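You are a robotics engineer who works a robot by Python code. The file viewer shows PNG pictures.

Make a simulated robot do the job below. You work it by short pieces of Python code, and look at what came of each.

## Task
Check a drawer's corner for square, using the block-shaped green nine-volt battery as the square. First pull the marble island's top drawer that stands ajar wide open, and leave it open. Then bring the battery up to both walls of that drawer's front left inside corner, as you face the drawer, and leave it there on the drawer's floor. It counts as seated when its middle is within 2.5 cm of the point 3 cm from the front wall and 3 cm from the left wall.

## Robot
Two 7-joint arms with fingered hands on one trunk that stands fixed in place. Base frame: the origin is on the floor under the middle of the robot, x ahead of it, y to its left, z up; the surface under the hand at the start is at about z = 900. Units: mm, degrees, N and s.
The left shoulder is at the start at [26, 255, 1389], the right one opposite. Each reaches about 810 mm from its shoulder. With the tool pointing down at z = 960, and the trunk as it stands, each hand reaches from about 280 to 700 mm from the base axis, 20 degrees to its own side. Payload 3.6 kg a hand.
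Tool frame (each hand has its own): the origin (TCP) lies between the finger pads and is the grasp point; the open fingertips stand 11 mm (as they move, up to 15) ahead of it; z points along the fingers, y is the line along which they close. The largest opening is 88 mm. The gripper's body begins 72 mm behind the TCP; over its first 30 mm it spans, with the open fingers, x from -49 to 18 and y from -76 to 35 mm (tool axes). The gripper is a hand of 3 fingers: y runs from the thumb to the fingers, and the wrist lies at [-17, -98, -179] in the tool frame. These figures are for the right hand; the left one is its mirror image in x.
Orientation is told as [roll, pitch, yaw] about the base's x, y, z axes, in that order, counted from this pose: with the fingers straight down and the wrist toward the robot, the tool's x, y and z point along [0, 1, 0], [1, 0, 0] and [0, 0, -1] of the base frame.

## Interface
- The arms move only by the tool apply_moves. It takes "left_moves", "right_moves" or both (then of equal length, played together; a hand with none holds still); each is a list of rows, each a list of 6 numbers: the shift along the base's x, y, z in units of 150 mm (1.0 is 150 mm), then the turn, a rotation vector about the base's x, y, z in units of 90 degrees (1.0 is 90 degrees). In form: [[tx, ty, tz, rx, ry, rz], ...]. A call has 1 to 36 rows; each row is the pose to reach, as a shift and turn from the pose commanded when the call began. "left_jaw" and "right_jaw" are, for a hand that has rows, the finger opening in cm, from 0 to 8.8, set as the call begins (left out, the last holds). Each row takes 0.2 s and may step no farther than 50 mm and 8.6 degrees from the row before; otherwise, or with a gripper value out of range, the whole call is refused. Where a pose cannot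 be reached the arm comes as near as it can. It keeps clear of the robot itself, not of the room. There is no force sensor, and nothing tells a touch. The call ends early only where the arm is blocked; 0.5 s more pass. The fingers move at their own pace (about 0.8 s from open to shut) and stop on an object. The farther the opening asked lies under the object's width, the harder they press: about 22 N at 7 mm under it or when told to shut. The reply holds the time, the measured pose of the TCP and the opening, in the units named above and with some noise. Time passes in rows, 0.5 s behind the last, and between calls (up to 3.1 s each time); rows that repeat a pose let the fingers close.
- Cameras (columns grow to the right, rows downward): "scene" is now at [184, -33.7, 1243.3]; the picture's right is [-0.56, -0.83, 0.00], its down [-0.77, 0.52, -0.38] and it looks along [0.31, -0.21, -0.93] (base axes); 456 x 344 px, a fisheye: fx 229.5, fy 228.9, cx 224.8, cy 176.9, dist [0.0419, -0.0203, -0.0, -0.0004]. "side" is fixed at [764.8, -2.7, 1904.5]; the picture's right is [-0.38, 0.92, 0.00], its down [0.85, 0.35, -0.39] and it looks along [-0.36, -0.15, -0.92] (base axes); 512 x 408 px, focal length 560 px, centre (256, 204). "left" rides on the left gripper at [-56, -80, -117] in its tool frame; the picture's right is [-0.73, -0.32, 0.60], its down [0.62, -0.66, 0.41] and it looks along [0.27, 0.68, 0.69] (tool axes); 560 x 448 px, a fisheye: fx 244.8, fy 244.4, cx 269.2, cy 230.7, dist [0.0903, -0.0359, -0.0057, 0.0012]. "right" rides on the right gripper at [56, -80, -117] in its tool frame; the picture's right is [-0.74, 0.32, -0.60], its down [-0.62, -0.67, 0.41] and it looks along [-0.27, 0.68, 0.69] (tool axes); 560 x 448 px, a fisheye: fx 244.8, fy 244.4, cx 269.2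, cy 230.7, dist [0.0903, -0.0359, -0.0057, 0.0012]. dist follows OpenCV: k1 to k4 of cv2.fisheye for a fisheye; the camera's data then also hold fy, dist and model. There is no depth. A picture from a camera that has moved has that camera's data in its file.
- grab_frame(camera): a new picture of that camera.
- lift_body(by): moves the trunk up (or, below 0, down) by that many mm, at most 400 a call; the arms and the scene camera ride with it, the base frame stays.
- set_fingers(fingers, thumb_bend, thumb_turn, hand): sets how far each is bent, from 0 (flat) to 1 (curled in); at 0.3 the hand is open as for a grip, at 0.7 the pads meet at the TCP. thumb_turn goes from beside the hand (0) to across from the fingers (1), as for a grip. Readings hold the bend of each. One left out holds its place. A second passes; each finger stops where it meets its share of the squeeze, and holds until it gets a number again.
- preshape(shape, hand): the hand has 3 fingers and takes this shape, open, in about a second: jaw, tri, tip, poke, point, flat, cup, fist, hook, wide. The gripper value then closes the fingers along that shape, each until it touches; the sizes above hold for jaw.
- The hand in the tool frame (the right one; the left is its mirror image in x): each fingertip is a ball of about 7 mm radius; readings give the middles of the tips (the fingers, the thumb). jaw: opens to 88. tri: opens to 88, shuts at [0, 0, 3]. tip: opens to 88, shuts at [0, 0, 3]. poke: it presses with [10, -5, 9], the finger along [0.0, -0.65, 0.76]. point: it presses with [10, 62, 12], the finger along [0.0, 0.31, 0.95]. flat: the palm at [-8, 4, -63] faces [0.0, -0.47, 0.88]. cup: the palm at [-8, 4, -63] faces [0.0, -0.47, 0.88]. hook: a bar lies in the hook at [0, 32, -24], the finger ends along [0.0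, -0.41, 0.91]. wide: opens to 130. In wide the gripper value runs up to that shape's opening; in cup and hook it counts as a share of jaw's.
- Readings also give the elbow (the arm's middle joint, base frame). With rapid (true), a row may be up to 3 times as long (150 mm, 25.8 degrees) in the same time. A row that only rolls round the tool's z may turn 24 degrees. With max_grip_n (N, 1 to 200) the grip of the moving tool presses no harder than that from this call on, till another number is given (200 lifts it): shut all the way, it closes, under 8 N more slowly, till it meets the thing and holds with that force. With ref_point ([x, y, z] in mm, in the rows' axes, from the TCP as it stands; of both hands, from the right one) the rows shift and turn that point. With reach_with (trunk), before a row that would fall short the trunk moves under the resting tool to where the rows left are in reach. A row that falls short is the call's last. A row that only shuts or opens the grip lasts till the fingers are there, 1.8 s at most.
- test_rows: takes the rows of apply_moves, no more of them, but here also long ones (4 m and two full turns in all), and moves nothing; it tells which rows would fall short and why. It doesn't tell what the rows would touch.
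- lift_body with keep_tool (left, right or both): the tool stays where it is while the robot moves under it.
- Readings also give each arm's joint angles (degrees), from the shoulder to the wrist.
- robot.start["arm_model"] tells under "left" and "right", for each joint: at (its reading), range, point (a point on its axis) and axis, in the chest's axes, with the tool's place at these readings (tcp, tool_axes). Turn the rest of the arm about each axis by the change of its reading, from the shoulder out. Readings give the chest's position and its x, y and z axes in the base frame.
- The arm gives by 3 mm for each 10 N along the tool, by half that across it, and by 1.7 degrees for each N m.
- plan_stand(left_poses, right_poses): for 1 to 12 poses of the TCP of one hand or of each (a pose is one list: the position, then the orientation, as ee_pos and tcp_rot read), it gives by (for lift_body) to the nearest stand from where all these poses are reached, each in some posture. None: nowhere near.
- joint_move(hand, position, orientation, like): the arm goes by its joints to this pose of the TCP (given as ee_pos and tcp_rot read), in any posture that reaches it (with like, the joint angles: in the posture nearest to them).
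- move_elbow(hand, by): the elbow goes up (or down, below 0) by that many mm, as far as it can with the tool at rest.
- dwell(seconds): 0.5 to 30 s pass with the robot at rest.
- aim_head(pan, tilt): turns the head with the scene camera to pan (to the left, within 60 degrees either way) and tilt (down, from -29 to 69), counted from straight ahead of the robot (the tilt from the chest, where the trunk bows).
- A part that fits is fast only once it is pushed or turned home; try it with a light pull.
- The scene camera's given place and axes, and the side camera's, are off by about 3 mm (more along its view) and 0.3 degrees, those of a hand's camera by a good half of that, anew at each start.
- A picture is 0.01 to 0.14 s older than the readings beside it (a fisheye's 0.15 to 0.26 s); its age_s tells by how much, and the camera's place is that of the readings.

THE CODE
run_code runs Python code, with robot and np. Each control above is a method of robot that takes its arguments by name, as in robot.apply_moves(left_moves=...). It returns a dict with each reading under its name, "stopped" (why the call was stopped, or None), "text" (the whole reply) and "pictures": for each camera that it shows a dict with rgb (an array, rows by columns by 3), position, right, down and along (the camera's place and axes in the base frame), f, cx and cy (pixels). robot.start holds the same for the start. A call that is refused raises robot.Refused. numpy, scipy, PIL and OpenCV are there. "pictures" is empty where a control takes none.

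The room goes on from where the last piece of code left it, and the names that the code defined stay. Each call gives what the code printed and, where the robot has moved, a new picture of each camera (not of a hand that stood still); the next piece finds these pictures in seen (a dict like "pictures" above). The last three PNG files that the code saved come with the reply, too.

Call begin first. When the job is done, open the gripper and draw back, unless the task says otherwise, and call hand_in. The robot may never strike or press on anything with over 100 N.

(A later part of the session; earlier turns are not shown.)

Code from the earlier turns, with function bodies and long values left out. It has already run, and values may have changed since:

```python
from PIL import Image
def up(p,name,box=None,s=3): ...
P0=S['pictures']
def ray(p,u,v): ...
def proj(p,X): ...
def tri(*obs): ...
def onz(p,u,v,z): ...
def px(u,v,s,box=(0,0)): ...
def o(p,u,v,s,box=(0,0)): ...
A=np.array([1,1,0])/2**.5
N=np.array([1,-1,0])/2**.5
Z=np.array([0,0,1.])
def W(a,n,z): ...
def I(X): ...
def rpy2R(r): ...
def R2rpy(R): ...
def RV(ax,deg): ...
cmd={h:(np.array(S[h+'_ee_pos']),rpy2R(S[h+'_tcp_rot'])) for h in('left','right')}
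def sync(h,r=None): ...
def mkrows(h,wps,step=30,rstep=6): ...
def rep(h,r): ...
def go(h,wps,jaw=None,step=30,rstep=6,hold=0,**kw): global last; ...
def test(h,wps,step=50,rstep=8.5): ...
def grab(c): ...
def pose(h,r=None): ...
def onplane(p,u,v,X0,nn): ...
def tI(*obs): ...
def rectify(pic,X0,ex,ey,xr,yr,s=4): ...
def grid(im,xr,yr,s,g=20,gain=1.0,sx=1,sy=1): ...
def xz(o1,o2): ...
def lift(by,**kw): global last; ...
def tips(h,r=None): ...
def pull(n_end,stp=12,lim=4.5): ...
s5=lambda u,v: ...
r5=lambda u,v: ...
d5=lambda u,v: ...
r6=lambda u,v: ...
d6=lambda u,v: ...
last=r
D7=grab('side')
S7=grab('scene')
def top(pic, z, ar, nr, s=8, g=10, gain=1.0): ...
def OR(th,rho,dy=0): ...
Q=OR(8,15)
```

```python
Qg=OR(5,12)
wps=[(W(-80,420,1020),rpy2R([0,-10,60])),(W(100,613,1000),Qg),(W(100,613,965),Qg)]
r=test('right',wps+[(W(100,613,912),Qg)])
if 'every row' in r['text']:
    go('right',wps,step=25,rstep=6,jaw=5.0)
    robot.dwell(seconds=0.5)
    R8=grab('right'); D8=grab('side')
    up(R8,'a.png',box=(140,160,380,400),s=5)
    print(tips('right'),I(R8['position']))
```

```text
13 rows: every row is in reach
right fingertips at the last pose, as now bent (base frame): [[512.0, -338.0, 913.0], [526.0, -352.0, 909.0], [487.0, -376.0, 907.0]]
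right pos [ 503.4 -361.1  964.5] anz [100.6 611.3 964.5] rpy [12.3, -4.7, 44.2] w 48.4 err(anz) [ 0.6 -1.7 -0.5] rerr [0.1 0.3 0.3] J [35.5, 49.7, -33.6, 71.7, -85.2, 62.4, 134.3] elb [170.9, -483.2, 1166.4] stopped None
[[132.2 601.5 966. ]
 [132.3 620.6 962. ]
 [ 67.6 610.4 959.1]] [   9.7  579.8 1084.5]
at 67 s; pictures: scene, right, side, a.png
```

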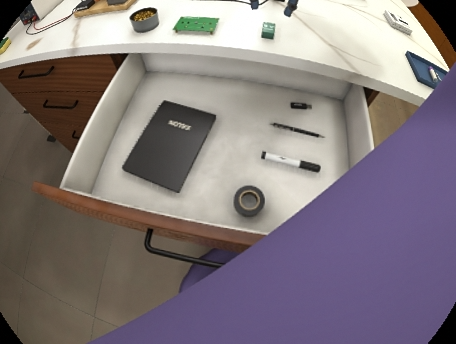

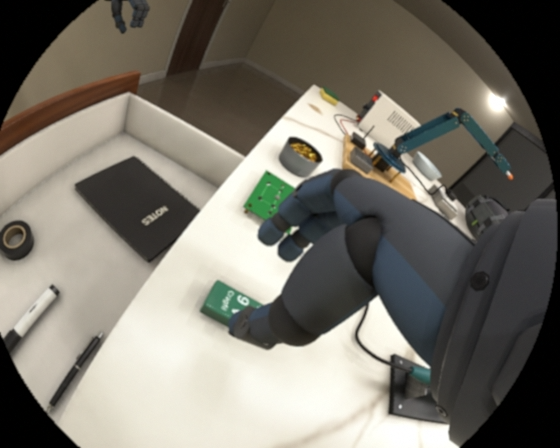

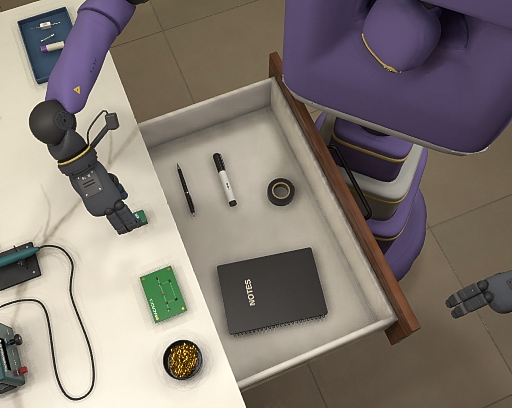

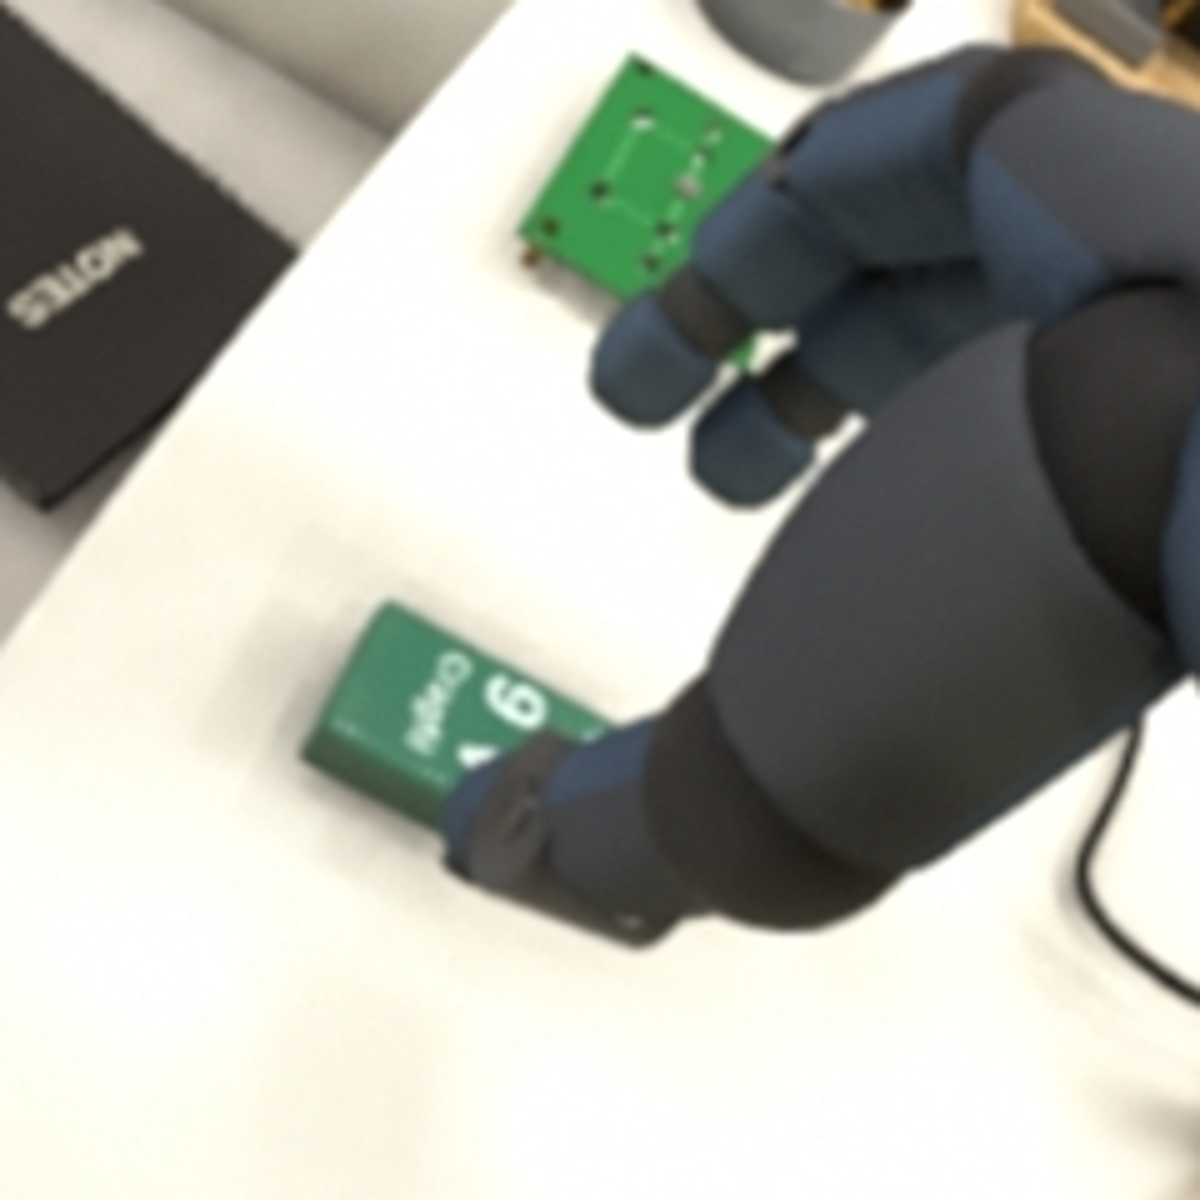

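```python
r8=lambda u,v:o(R8,u,v,5,(140,160))
def back(p_,a,n,z=918): return (p_,*proj(p_,W(a,n,z)))
print('9',tI(r8(517,702),back(D7,102.5,613),back(P0['right'],109,613),back(S7,110,620)))
print('9 w/o side',tI(r8(517,702),back(P0['right'],109,613),back(S7,110,620)))
print('text',tI(r8(438,705),back(D7,96,601),back(P0['right'],102,602),back(S7,103,607)))
print('bottom corner',tI(r8(303,752),back(P0['right'],87,580.5),back(S7,91,568)))
print('inner top corner',tI(o(R8,130,94,1),o(D7,389,318,1)))
Image.fromarray(np.hstack([top(R8,z,(60,140),(560,660),s=6) for z in (918,921)])).save('a.png')
up(R8,'b.png',box=(60,50,240,200),s=6); up(D7,'c.png',box=(320,260,440,360),s=9)
```

```text
9 (array([107. , 612.3, 921.9]), array([2.1, 2.6, 1.9, 3. ]))
9 w/o side (array([108.5, 613.6, 919.5]), array([2. , 1.3, 2.3]))
text (array([100.2, 601.1, 921.4]), array([2.2, 2.5, 1.4, 2.9]))
bottom corner (array([ 89.6, 588.4, 904.1]), array([0.9, 1. , 1. ]))
inner top corner (array([438.9, 224.2, 825.8]), array([0.2, 0.2]))
at 67 s; pictures: a.png, b.png, c.png
```

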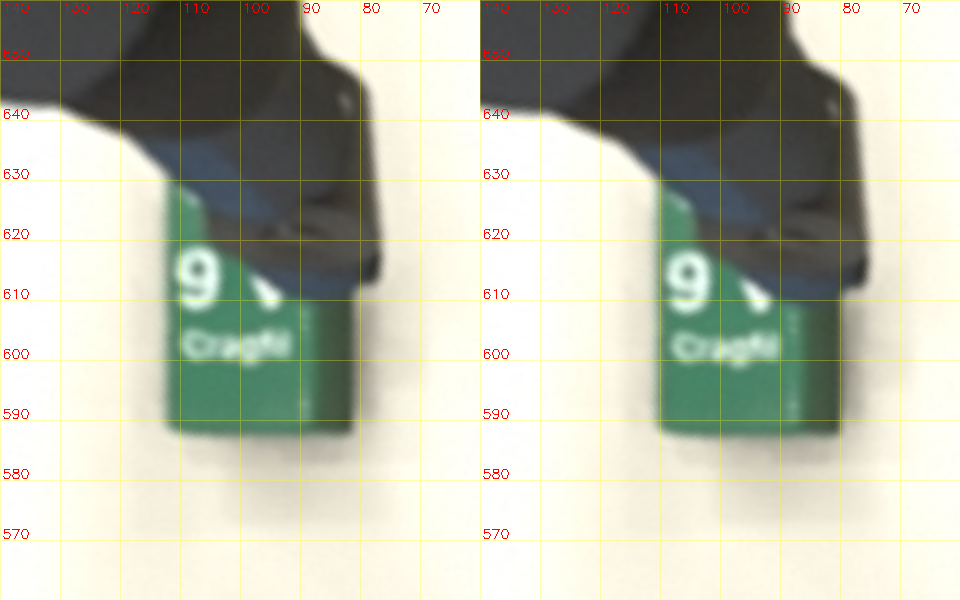

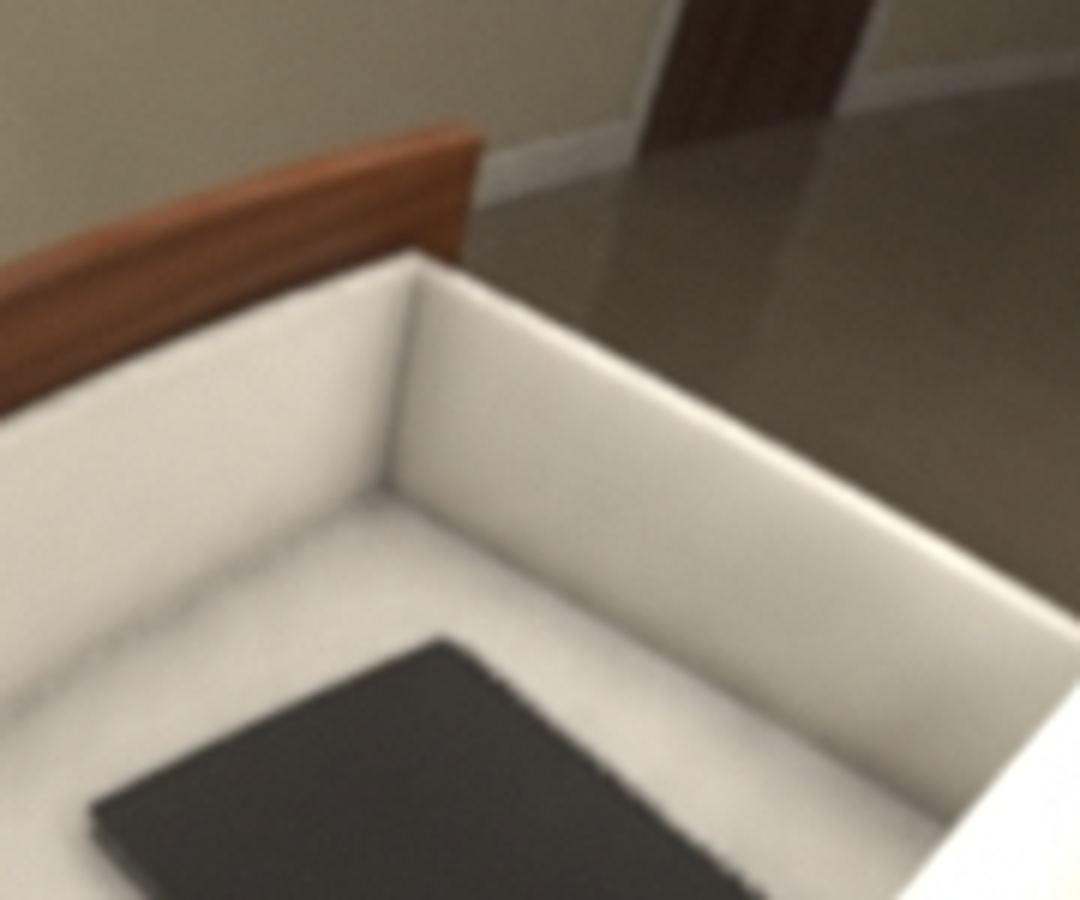

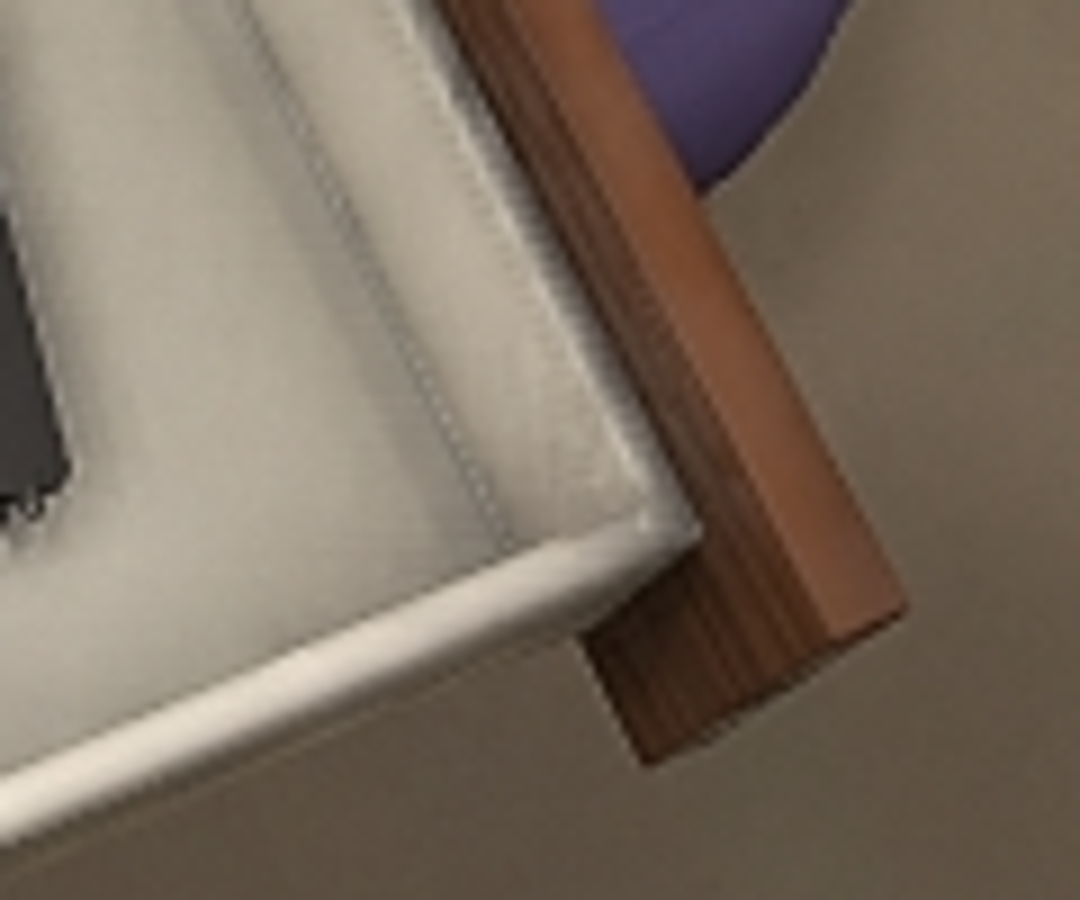

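```python
go('right',[(W(99.5,614,915.5),Qg)],step=8,jaw=4.2)
print(tips('right'))
R9=grab('right'); up(R9,'a.png',box=(160,160,380,380),s=4)
go('right',[(W(99.5,614,915.5),Qg)],jaw=0,hold=5,max_grip_n=12)
print(tips('right'))
R10=grab('right'); up(R10,'b.png',box=(160,160,380,380),s=4)
```

```text
right pos [ 503.5 -362.   915.3] anz [100.1 612.  915.3] rpy [12.2, -4.8, 44.1] w 42.3 err(anz) [ 0.6 -2.  -0.2] rerr [0.  0.2 0.2] J [34.6, 45.0, -34.3, 62.7, -84.6, 60.1, 126.1] elb [177.7, -462.9, 1143.9] stopped None
[[128.7 602.4 916.2]
 [127.7 621.2 912.8]
 [ 72.  611.6 909.5]]
right pos [ 503.5 -362.   915.6] anz [100.1 612.  915.6] rpy [12.2, -4.8, 44.1] w 20.5 err(anz) [ 0.6 -2.   0.1] rerr [0.  0.2 0.2] J [34.6, 45.1, -34.3, 62.7, -84.6, 60.1, 126.2] elb [177.7, -462.9, 1143.9] stopped None
[[118.5 602.7 915.9]
 [117.8 621.1 911.8]
 [ 81.7 611.2 911.7]]
at 71 s; pictures: scene, right, side, a.png, b.png
```

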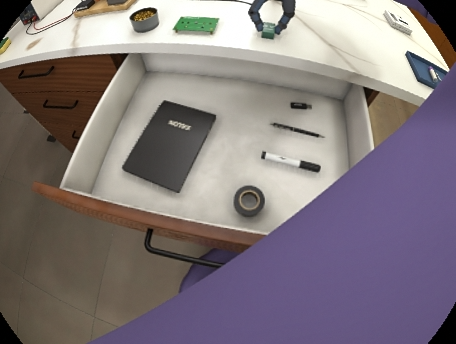

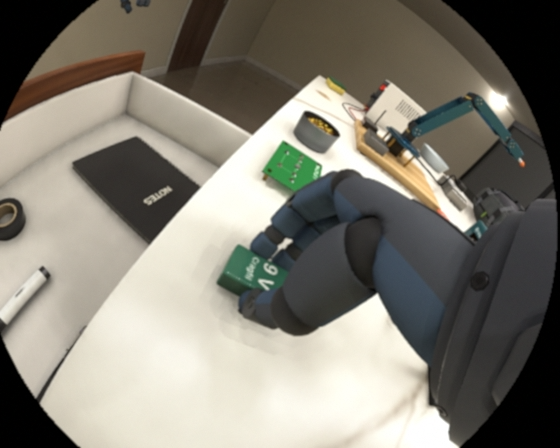

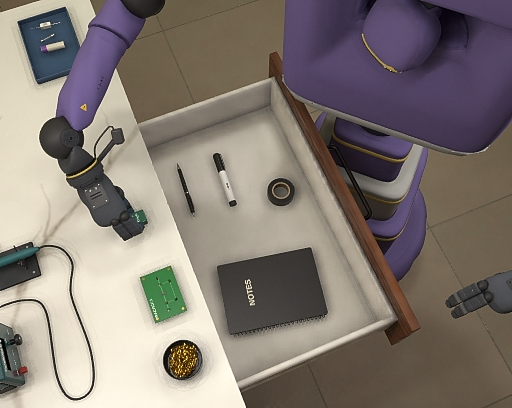

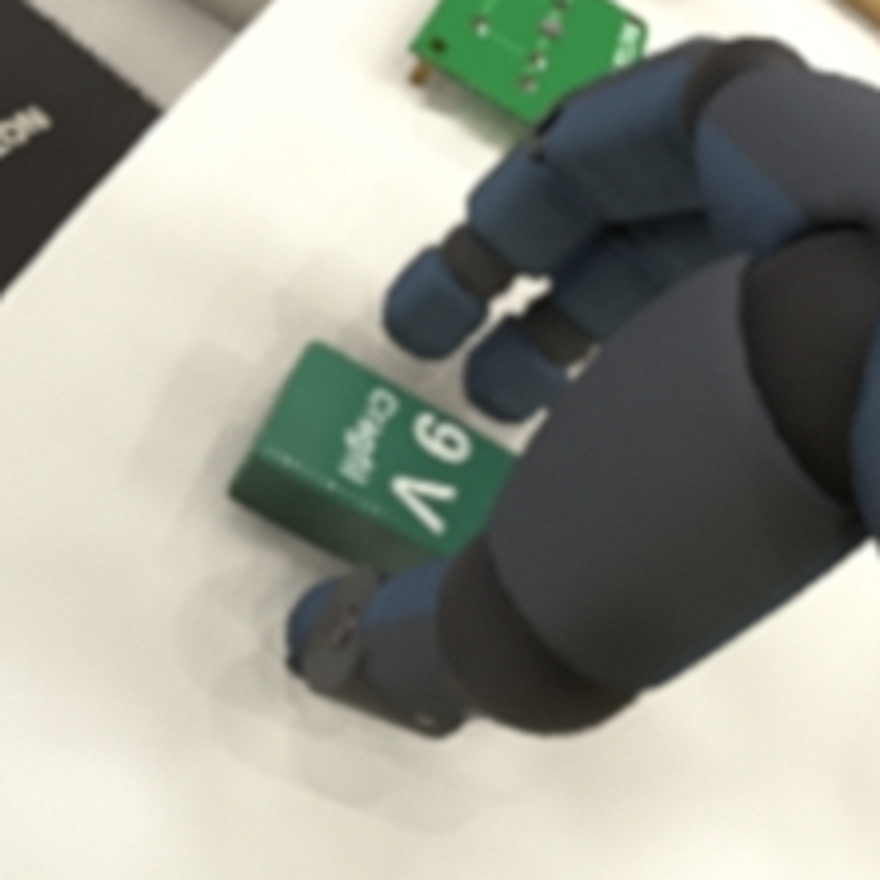

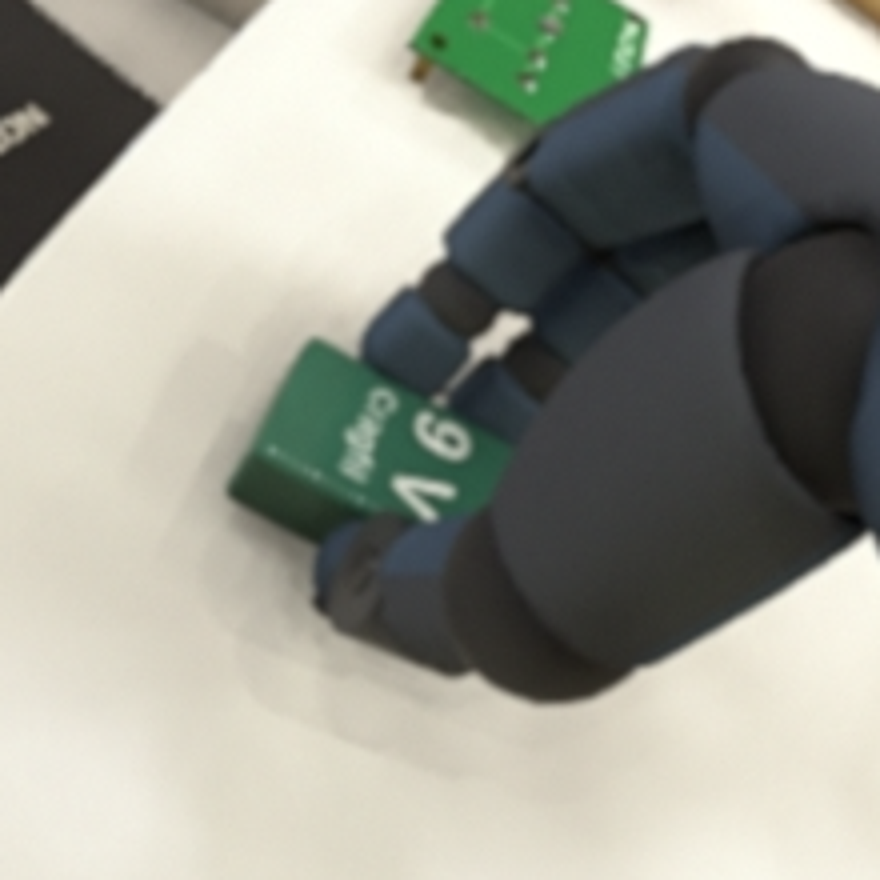

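```python
go('right',[(W(99.5,614,965),Qg)],step=10)
R11=grab('right'); up(R11,'a.png',box=(160,160,380,380),s=4)
print(tips('right'))
```

```text
right pos [ 503.5 -361.5  965.3] anz [100.4 611.6 965.3] rpy [12.2, -4.8, 44.1] w 20.5 err(anz) [ 0.9 -2.4  0.3] rerr [0.  0.2 0.2] J [35.1, 49.2, -32.5, 71.5, -85.9, 63.0, 134.2] elb [170.7, -480.4, 1161.4] stopped None
[[118.9 602.4 965.6]
 [118.1 620.7 961.5]
 [ 81.1 610.2 960.8]]
at 73 s; pictures: scene, right, side, a.png
```

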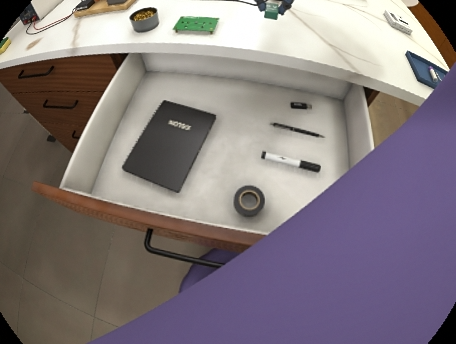

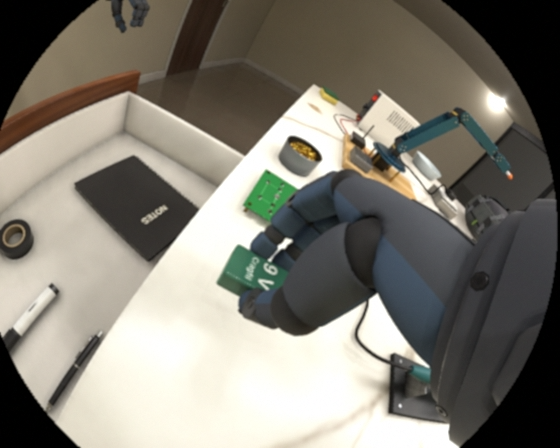

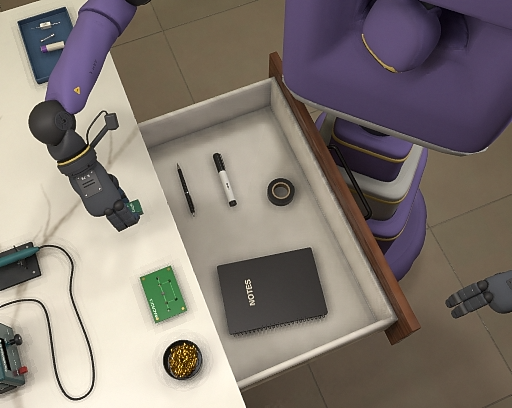

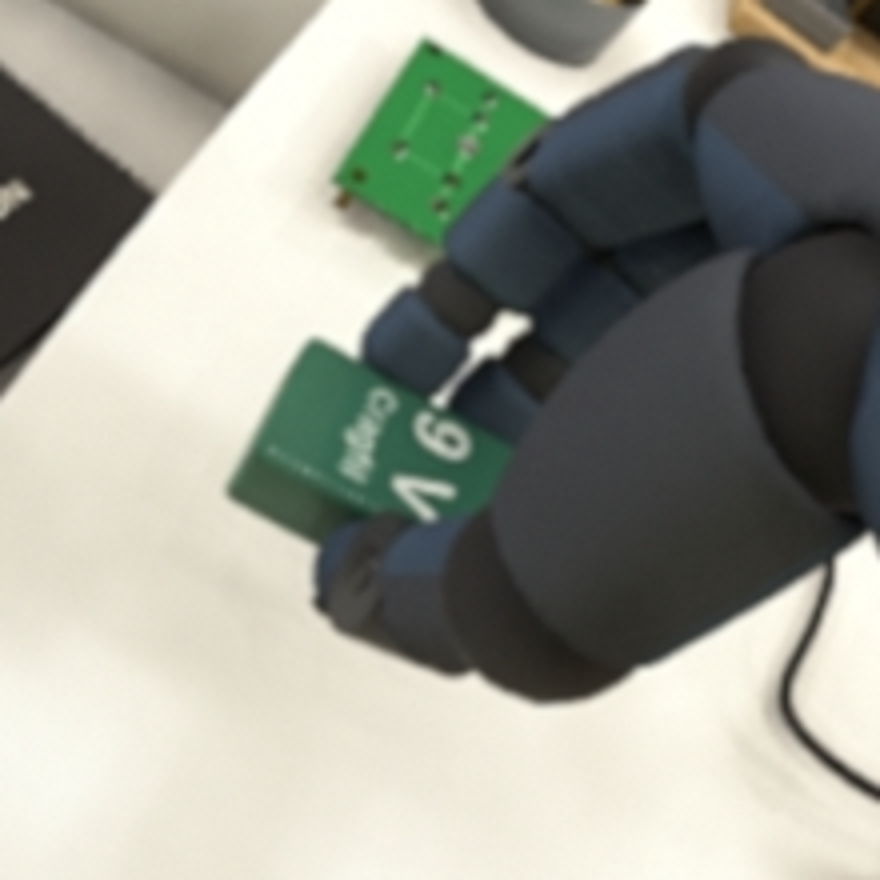

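```python
wps=[(W(130,470,965),Qg),(W(300,330,930),Qg)]
r=test('right',wps)
if 'every row' in r['text']: go('right',wps,step=20)
Qv=rpy2R([0,10,-45])
wl=[(W(500,200,1030),rpy2R([0,-10,-45])),(W(492,320,1000),Qv)]
print(I(wl[-1][0]+Qv@np.array([-56,-80,-117])))
r=test('left',wl)
if 'every row' in r['text']: go('left',wl,step=30)
print(last['chest position'])
```

```text
8 rows: every row is in reach
right fingertips at the last pose, as now bent (base frame): [[450.0, 1.0, 930.0], [464.0, -13.0, 926.0], [431.0, -32.0, 925.0]]
right pos [445.1 -19.6 930.3] anz [300.9 328.6 930.3] rpy [12.2, -4.8, 44.1] w 21.6 err(anz) [ 0.9 -1.4  0.3] rerr [0.  0.2 0.2] J [21.8, 10.1, -33.5, 94.2, -143.0, 65.2, 172.9] elb [159.3, -295.4, 1043.8] stopped None
[ 436.   261.5 1129.1]
6 rows: every row is in reach
left fingertips at the last pose, as now bent (base frame): [[582.0, 100.0, 992.0], [596.0, 114.0, 992.0], [560.0, 136.0, 1000.0]]
left pos [576.2 120.7 998.6] anz [492.8 322.1 998.6] rpy [-0.1, 10.1, -45.1] w 27.2 err(anz) [ 0.8  2.1 -1.4] rerr [ 0.   0.1 -0.1] J [94.8, 19.1, -124.5, 68.3, 107.5, -33.4, -1.8] elb [336.7, 335.2, 1328.1] stopped None
[16.6, 0.3, 1330.1]
at 81 s; pictures: scene, right, left, side
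```

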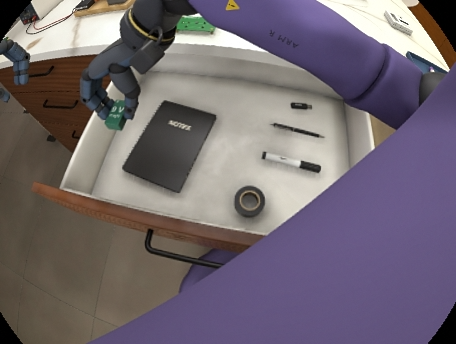

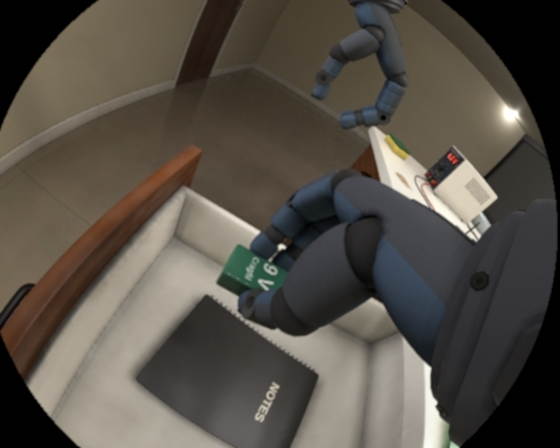

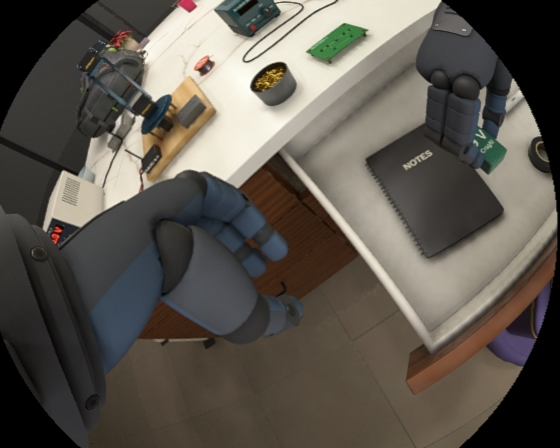

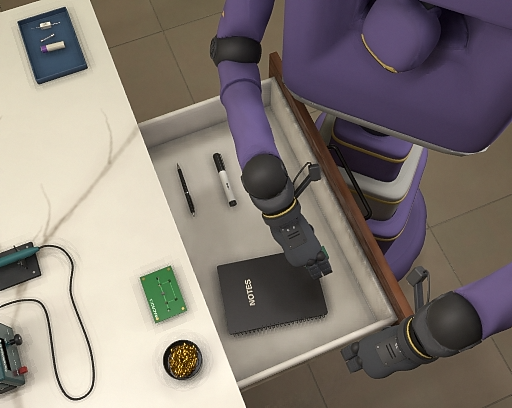

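```python
kr,kl=cmd['right'],cmd['left']
r=robot.lift_body(by=-40,keep_tool='both'); last=r; rep('right',r); rep('left',r); print(r['chest position'],r['chest axes'])
go('left',[(W(465,335,1000),Qv)],step=20)
robot.dwell(seconds=0.5)
L12=grab('left');R12=grab('right');D12=grab('side');S12=grab('scene')
up(L12,'a.png',box=(360,200,540,400),s=5); up(R12,'b.png',box=(100,130,260,330),s=5)
test('right',[(W(378,275,880),Qg),(W(378,275,738),Qg)],step=20)
```

```text
right pos [447.  -19.6 929.3] anz [302.2 329.9 929.3] rpy [12.2, -4.8, 44.1] w 21.6 err(anz) [ 2.2 -0.1 -0.7] rerr [0.  0.2 0.2] J [21.4, 6.5, -28.3, 100.7, -145.9, 74.2, 172.7] elb [160.8, -277.0, 1005.1] stopped None
left pos [575.6 121.9 998.2] anz [493.2 320.8 998.2] rpy [-0.1, 10.0, -44.8] w 27.2 err(anz) [ 1.2  0.8 -1.8] rerr [-0.1  0.1  0.2] J [101.5, 21.2, -125.1, 74.0, 107.7, -35.3, 1.4] elb [337.7, 344.3, 1318.4] stopped None
[22.5, 0.4, 1291.6] [[0.9987, 0.0, -0.0501], [0.0, 1.0, -0.0002], [0.0501, 0.0002, 0.9987]]
left pos [566.7  90.3 997.2] anz [464.6 336.9 997.2] rpy [-0.1, 10.1, -44.8] w 27.2 err(anz) [-0.4  1.9 -2.8] rerr [0.  0.1 0.2] J [102.1, 17.7, -125.8, 75.2, 105.0, -34.4, 7.6] elb [342.5, 328.2, 1322.1] stopped None
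14 rows: every row is in reach
right fingertips at the last pose, as now bent (base frame): [[466.0, 94.0, 738.0], [480.0, 80.0, 734.0], [448.0, 61.0, 734.0]]
at 84 s; pictures: scene, left, side, a.png, b.png
```

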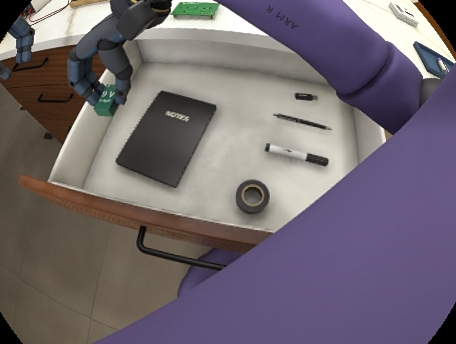

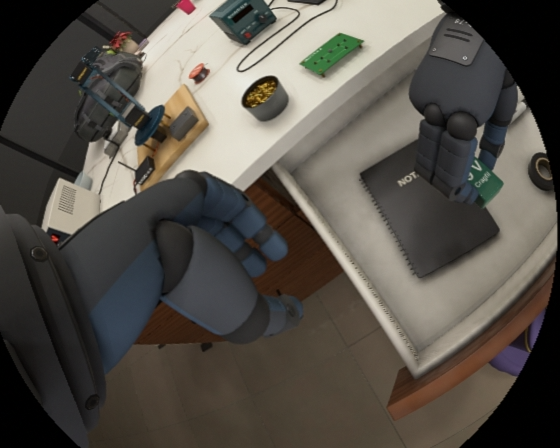

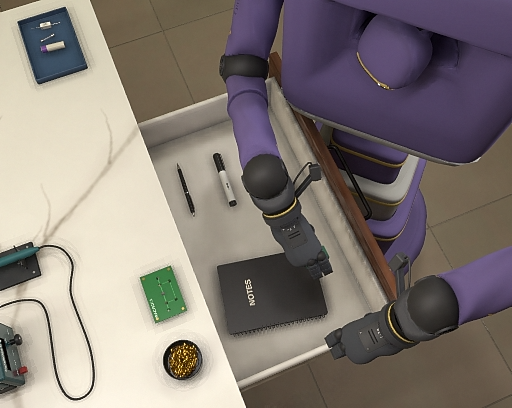

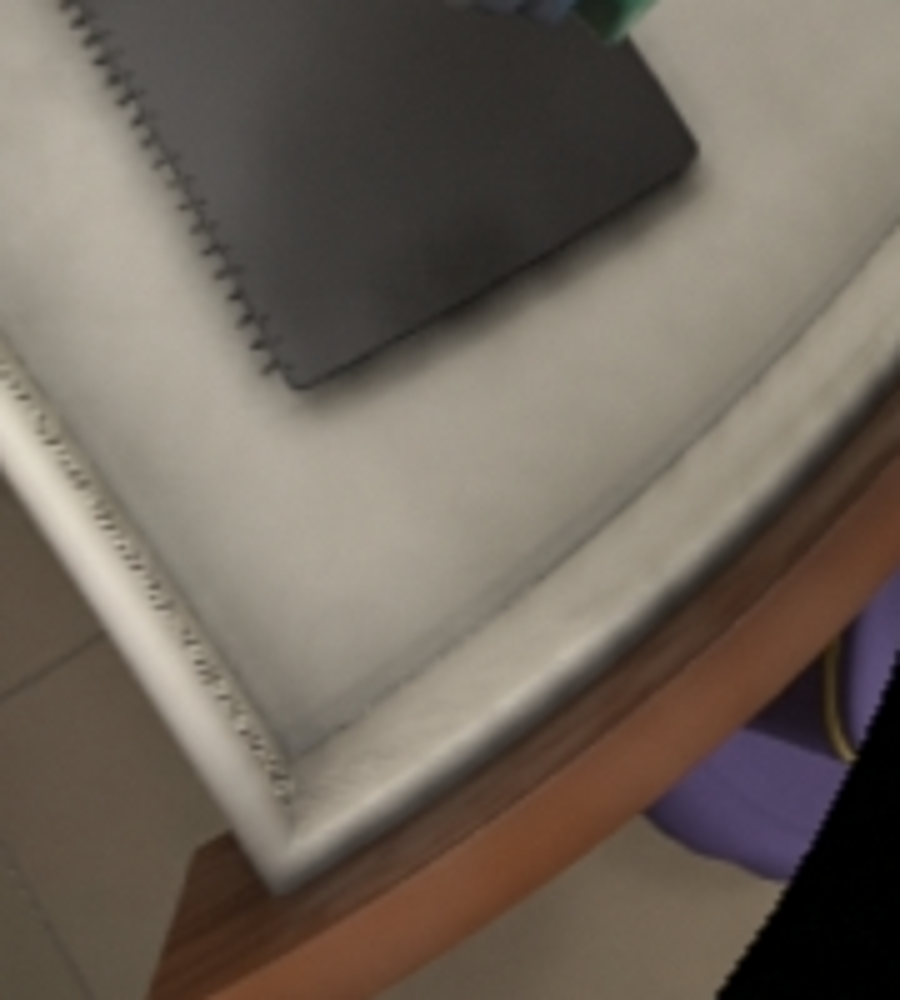

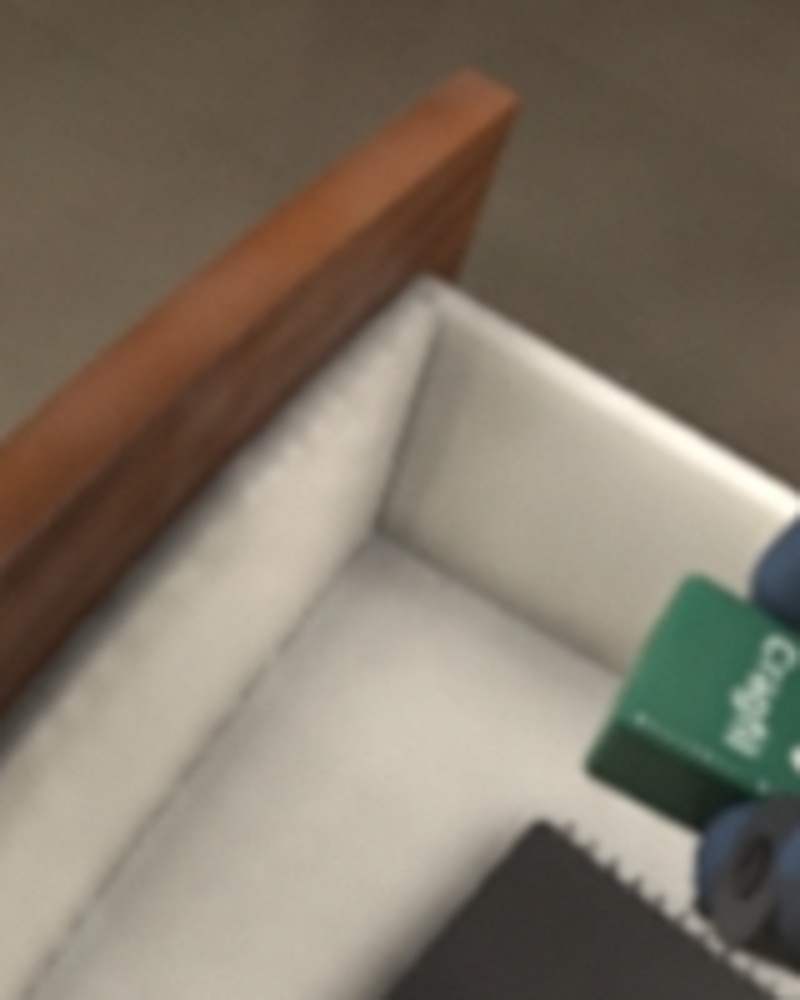

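```python
l12=lambda u,v:o(L12,u,v,5,(360,200)); r12=lambda u,v:o(R12,u,v,5,(100,130))
print('floor corner',tI(l12(292,763),r12(379,528)), tI(l12(292,763),r12(379,528),o(R8,384,490,6,(60,50))))
print('top corner',tI(l12(290,838),r12(440,310)))
print('nb corner',tI(l12(298,386),r12(541,821),o(R8,441,637,6,(60,50))))
print('panel inner top',tI(r12(521,99),o(D7,835,645,9,(320,260)),o(R8,486,138,6,(60,50))))
Image.fromarray(np.hstack([top(p_,727,(320,460),(190,350),s=4) for p_ in (L12,R12,D7)])).save('a.png')
print(I(L12['position']),I(R12['position']))
```

```text
floor corner (array([437.1, 221.6, 730. ]), array([1.6, 1.6])) (array([438.6, 221.4, 725.6]), array([2.5, 1.7, 1.3]))
top corner (array([439.1, 219.6, 824.9]), array([0.6, 0.6]))
nb corner (array([373.4, 311.5, 735.3]), array([1. , 1.6, 0.8]))
panel inner top (array([480.9, 207.9, 865.2]), array([1.2, 0.6, 1.3]))
[ 407.6  277.  1128.1] [ 209.2  297.8 1050.8]
at 84 s; pictures: a.png
```

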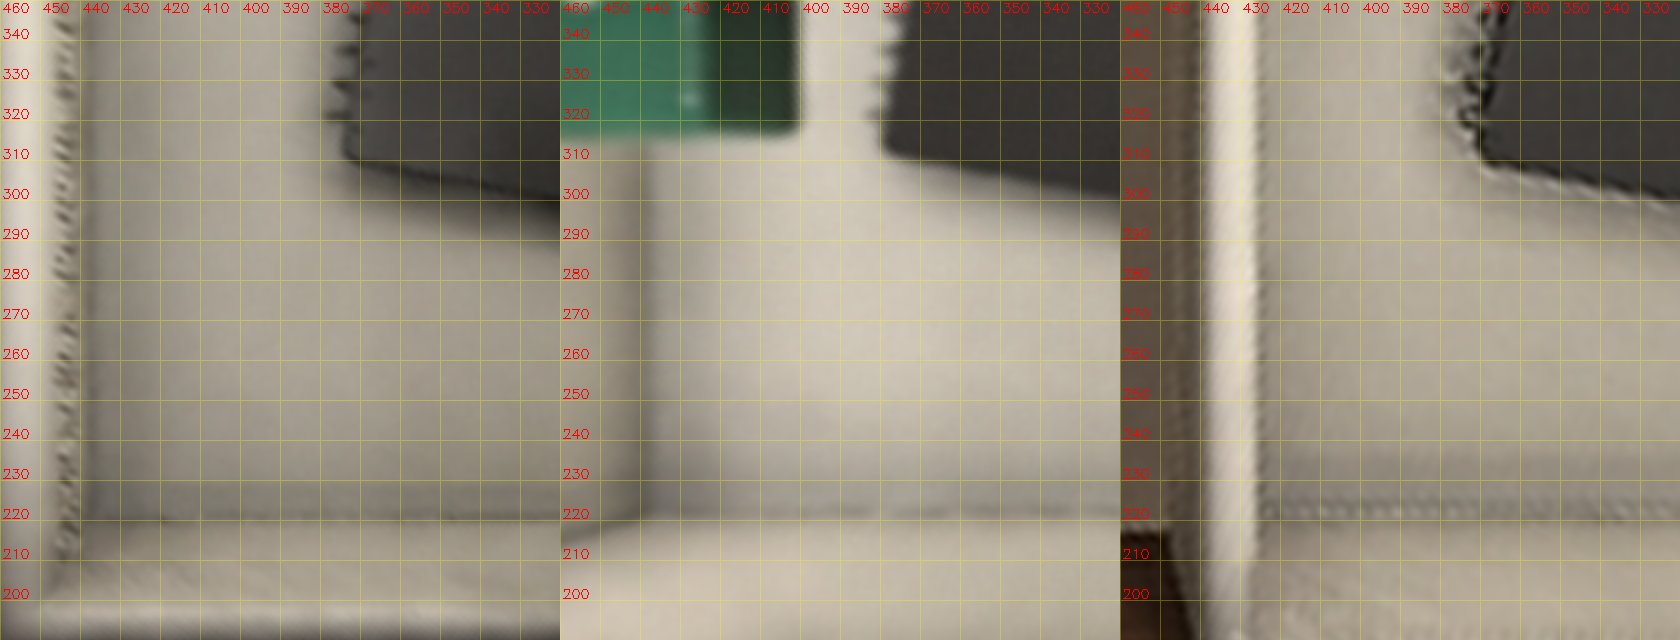

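```python
go('right',[(W(376,274,880),Qg),(W(376,274,775),Qg)],step=15)
robot.dwell(seconds=0.5)
L13=grab('left');R13=grab('right');D13=grab('side')
up(L13,'a.png',box=(360,160,560,400),s=4.5); up(D13,'b.png',box=(270,170,410,340),s=6)
print(last['chest position'])
```

```text
right pos [461.   72.2 775.2] anz [377.  274.9 775.2] rpy [12.2, -4.8, 44.1] w 21.0 err(anz) [1.  0.9 0.2] rerr [0.  0.2 0.2] J [31.7, -1.3, -51.1, 57.4, -140.8, 37.2, 172.5] elb [204.2, -226.9, 1022.1] stopped None
[22.5, -0.1, 1287.8]
at 88 s; pictures: scene, right, side, a.png, b.png
```

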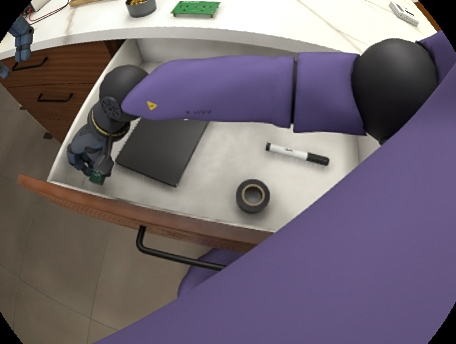

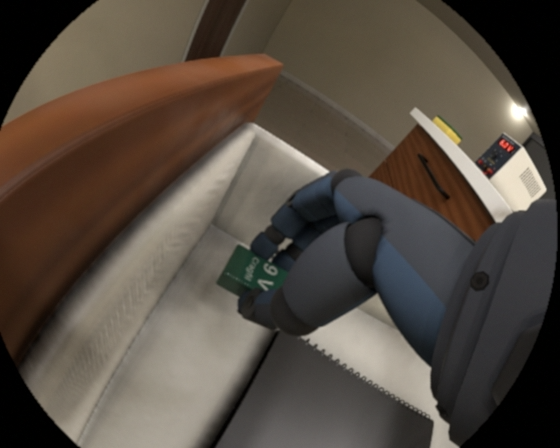

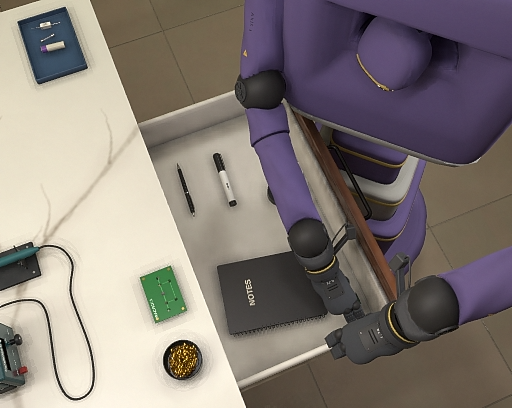

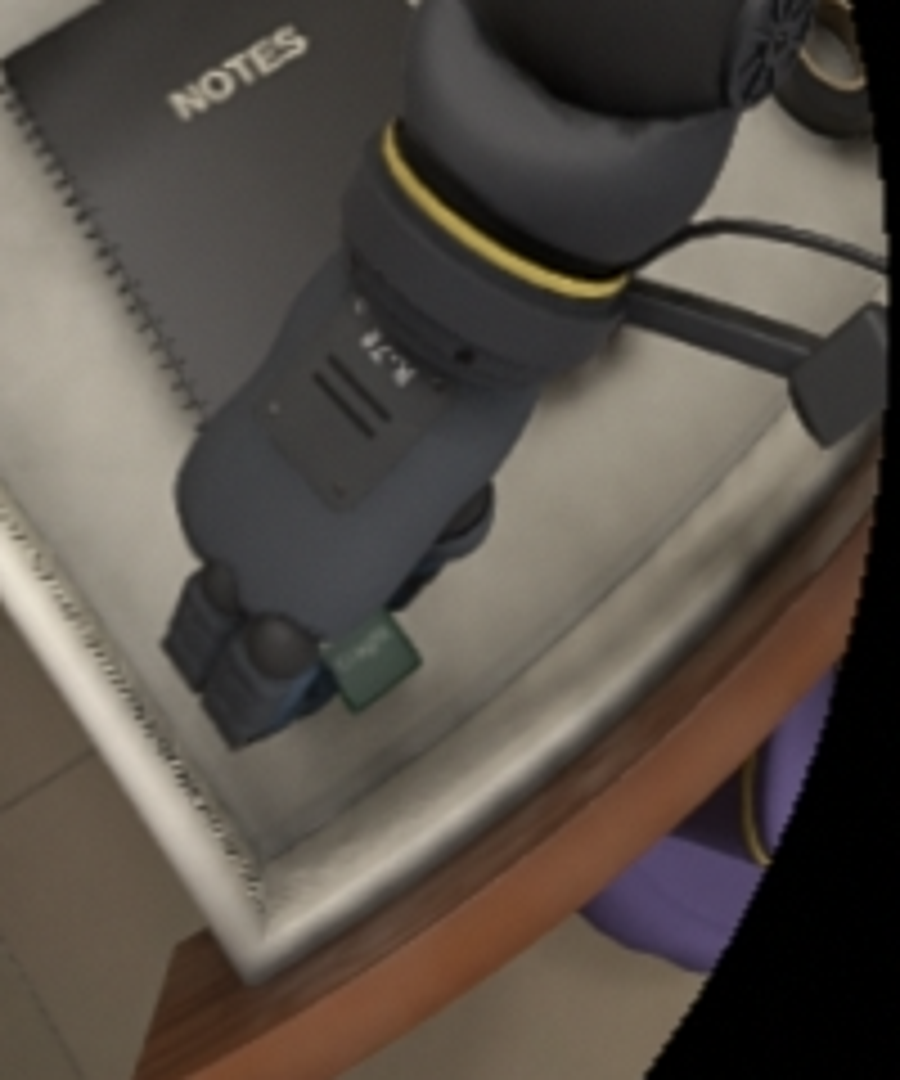

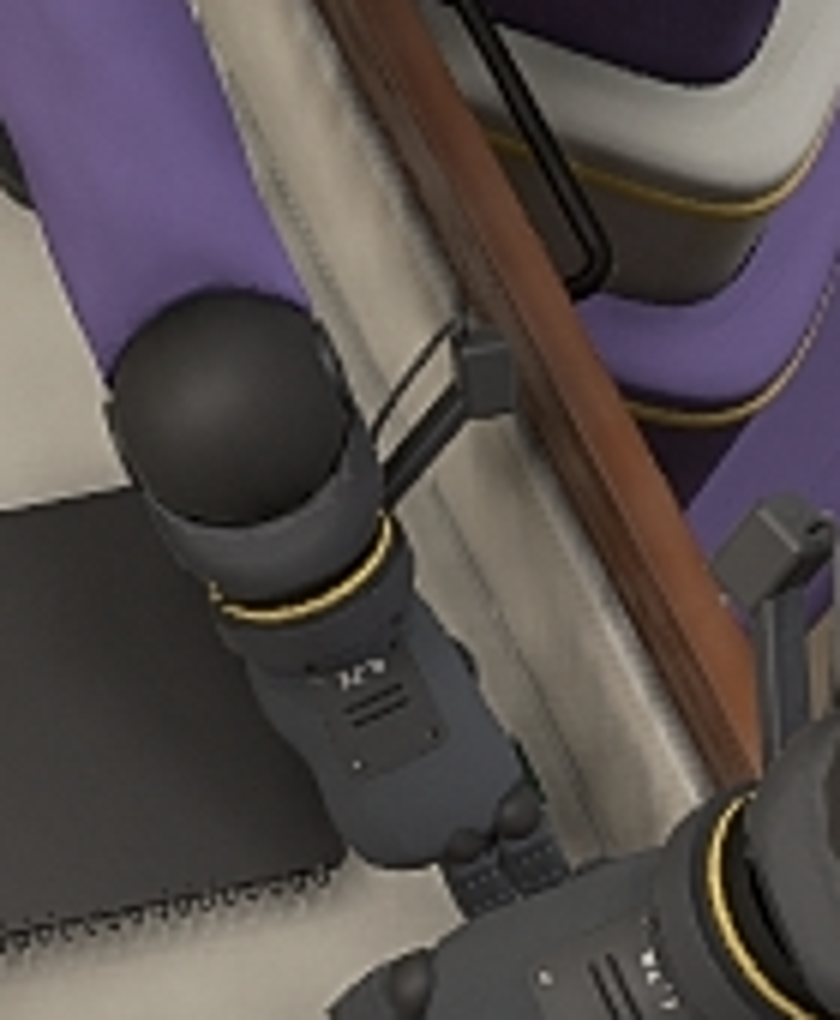

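```python
l13=lambda u,v:o(L13,u,v,4.5,(360,160)); d13=lambda u,v:o(D13,u,v,6,(270,170))
print('cam lens',I(R13['position']))
for z in(890,905,920): print(z,[I(onz(*d13(*uv),z)) for uv in[(510,345),(514,410),(497,328)]], I(onz(*l13(828,448),z)))
print('PIP',I(onz(*l13(232,750),808)),I(onz(*l13(162,640),804)))
print('batt',I(onz(*l13(356,711),779)),I(onz(*l13(421,660),779)))
```

```text
cam lens [286.9 242.5 894. ]
890 [array([263.6, 222.2, 890. ]), array([283.9, 230.9, 890. ]), array([256.7, 223.4, 890. ])] [282.1 230.3 890. ]
905 [array([267.6, 226.9, 905. ]), array([287.7, 235.5, 905. ]), array([260.9, 228.1, 905. ])] [290.  233.3 905. ]
920 [array([271.7, 231.6, 920. ]), array([291.4, 240.1, 920. ]), array([265.1, 232.9, 920. ])] [298.  236.2 920. ]
PIP [421.7 261.8 808. ] [420.9 297.2 804. ]
batt [387.6 248.6 779. ] [364.3 248.8 779. ]
at 88 s; pictures: none, as the robot has not moved
```

```python
go('right',[(W(380,265,750),Qg)],step=8)
for z in (744,742,740,738.5):
    go('right',[(W(380,265,z),Qg)],step=4)
    print('   ',last['right_fingertips'])
    if last['right_ee_pos'][2]-z>1.5: break
R14=grab('right'); up(R14,'a.png',box=(160,160,380,380),s=4)
```

```text
right pos [455.6  82.3 749.2] anz [380.4 264.  749.2] rpy [12.2, -4.7, 44.1] w 21.0 err(anz) [ 0.4 -1.  -0.8] rerr [-0.   0.2  0.2] J [34.1, -3.5, -56.9, 48.3, -135.6, 29.9, 171.1] elb [212.4, -210.0, 1029.1] stopped None
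right pos [456.   83.7 743.8] anz [381.6 263.3 743.8] rpy [12.2, -4.7, 44.1] w 21.0 err(anz) [ 1.6 -1.7 -0.2] rerr [-0.   0.2  0.2] J [36.5, -3.3, -62.7, 45.4, -131.1, 26.6, 172.4] elb [221.9, -210.6, 1039.8] stopped None
    [[9.3, 17.1, 3.6], [-10.1, 16.8, 2.5], [-0.5, -20.2, 2.8]]
right pos [455.   83.6 741.9] anz [380.8 262.6 741.9] rpy [12.2, -4.7, 44.1] w 21.0 err(anz) [ 0.8 -2.4 -0.1] rerr [-0.   0.2  0.2] J [36.6, -3.6, -62.7, 44.6, -130.4, 26.2, 171.6] elb [222.8, -207.9, 1038.0] stopped None
    [[9.3, 17.1, 3.6], [-10.1, 16.8, 2.5], [-0.5, -20.2, 2.8]]
right pos [456.1  83.1 738.5] anz [381.3 263.8 738.5] rpy [12.2, -4.7, 44.0] w 21.0 err(anz) [ 1.3 -1.2 -1.5] rerr [-0.   0.2  0.1] J [37.7, -3.4, -65.8, 43.8, -128.5, 24.9, 172.9] elb [225.9, -212.5, 1038.7] stopped None
    [[9.3, 17.1, 3.6], [-10.1, 16.8, 2.5], [-0.5, -20.2, 2.8]]
right pos [456.2  82.1 738.3] anz [380.6 264.5 738.3] rpy [12.2, -4.6, 44.2] w 21.0 err(anz) [ 0.6 -0.5 -0.2] rerr [-0.1  0.3  0.3] J [37.7, -3.4, -65.7, 43.6, -128.2, 24.7, 172.4] elb [226.5, -208.8, 1039.4] stopped None
    [[9.3, 17.1, 3.6], [-10.1, 16.8, 2.5], [-0.5, -20.2, 2.8]]
at 92 s; pictures: scene, right, side, a.png
```

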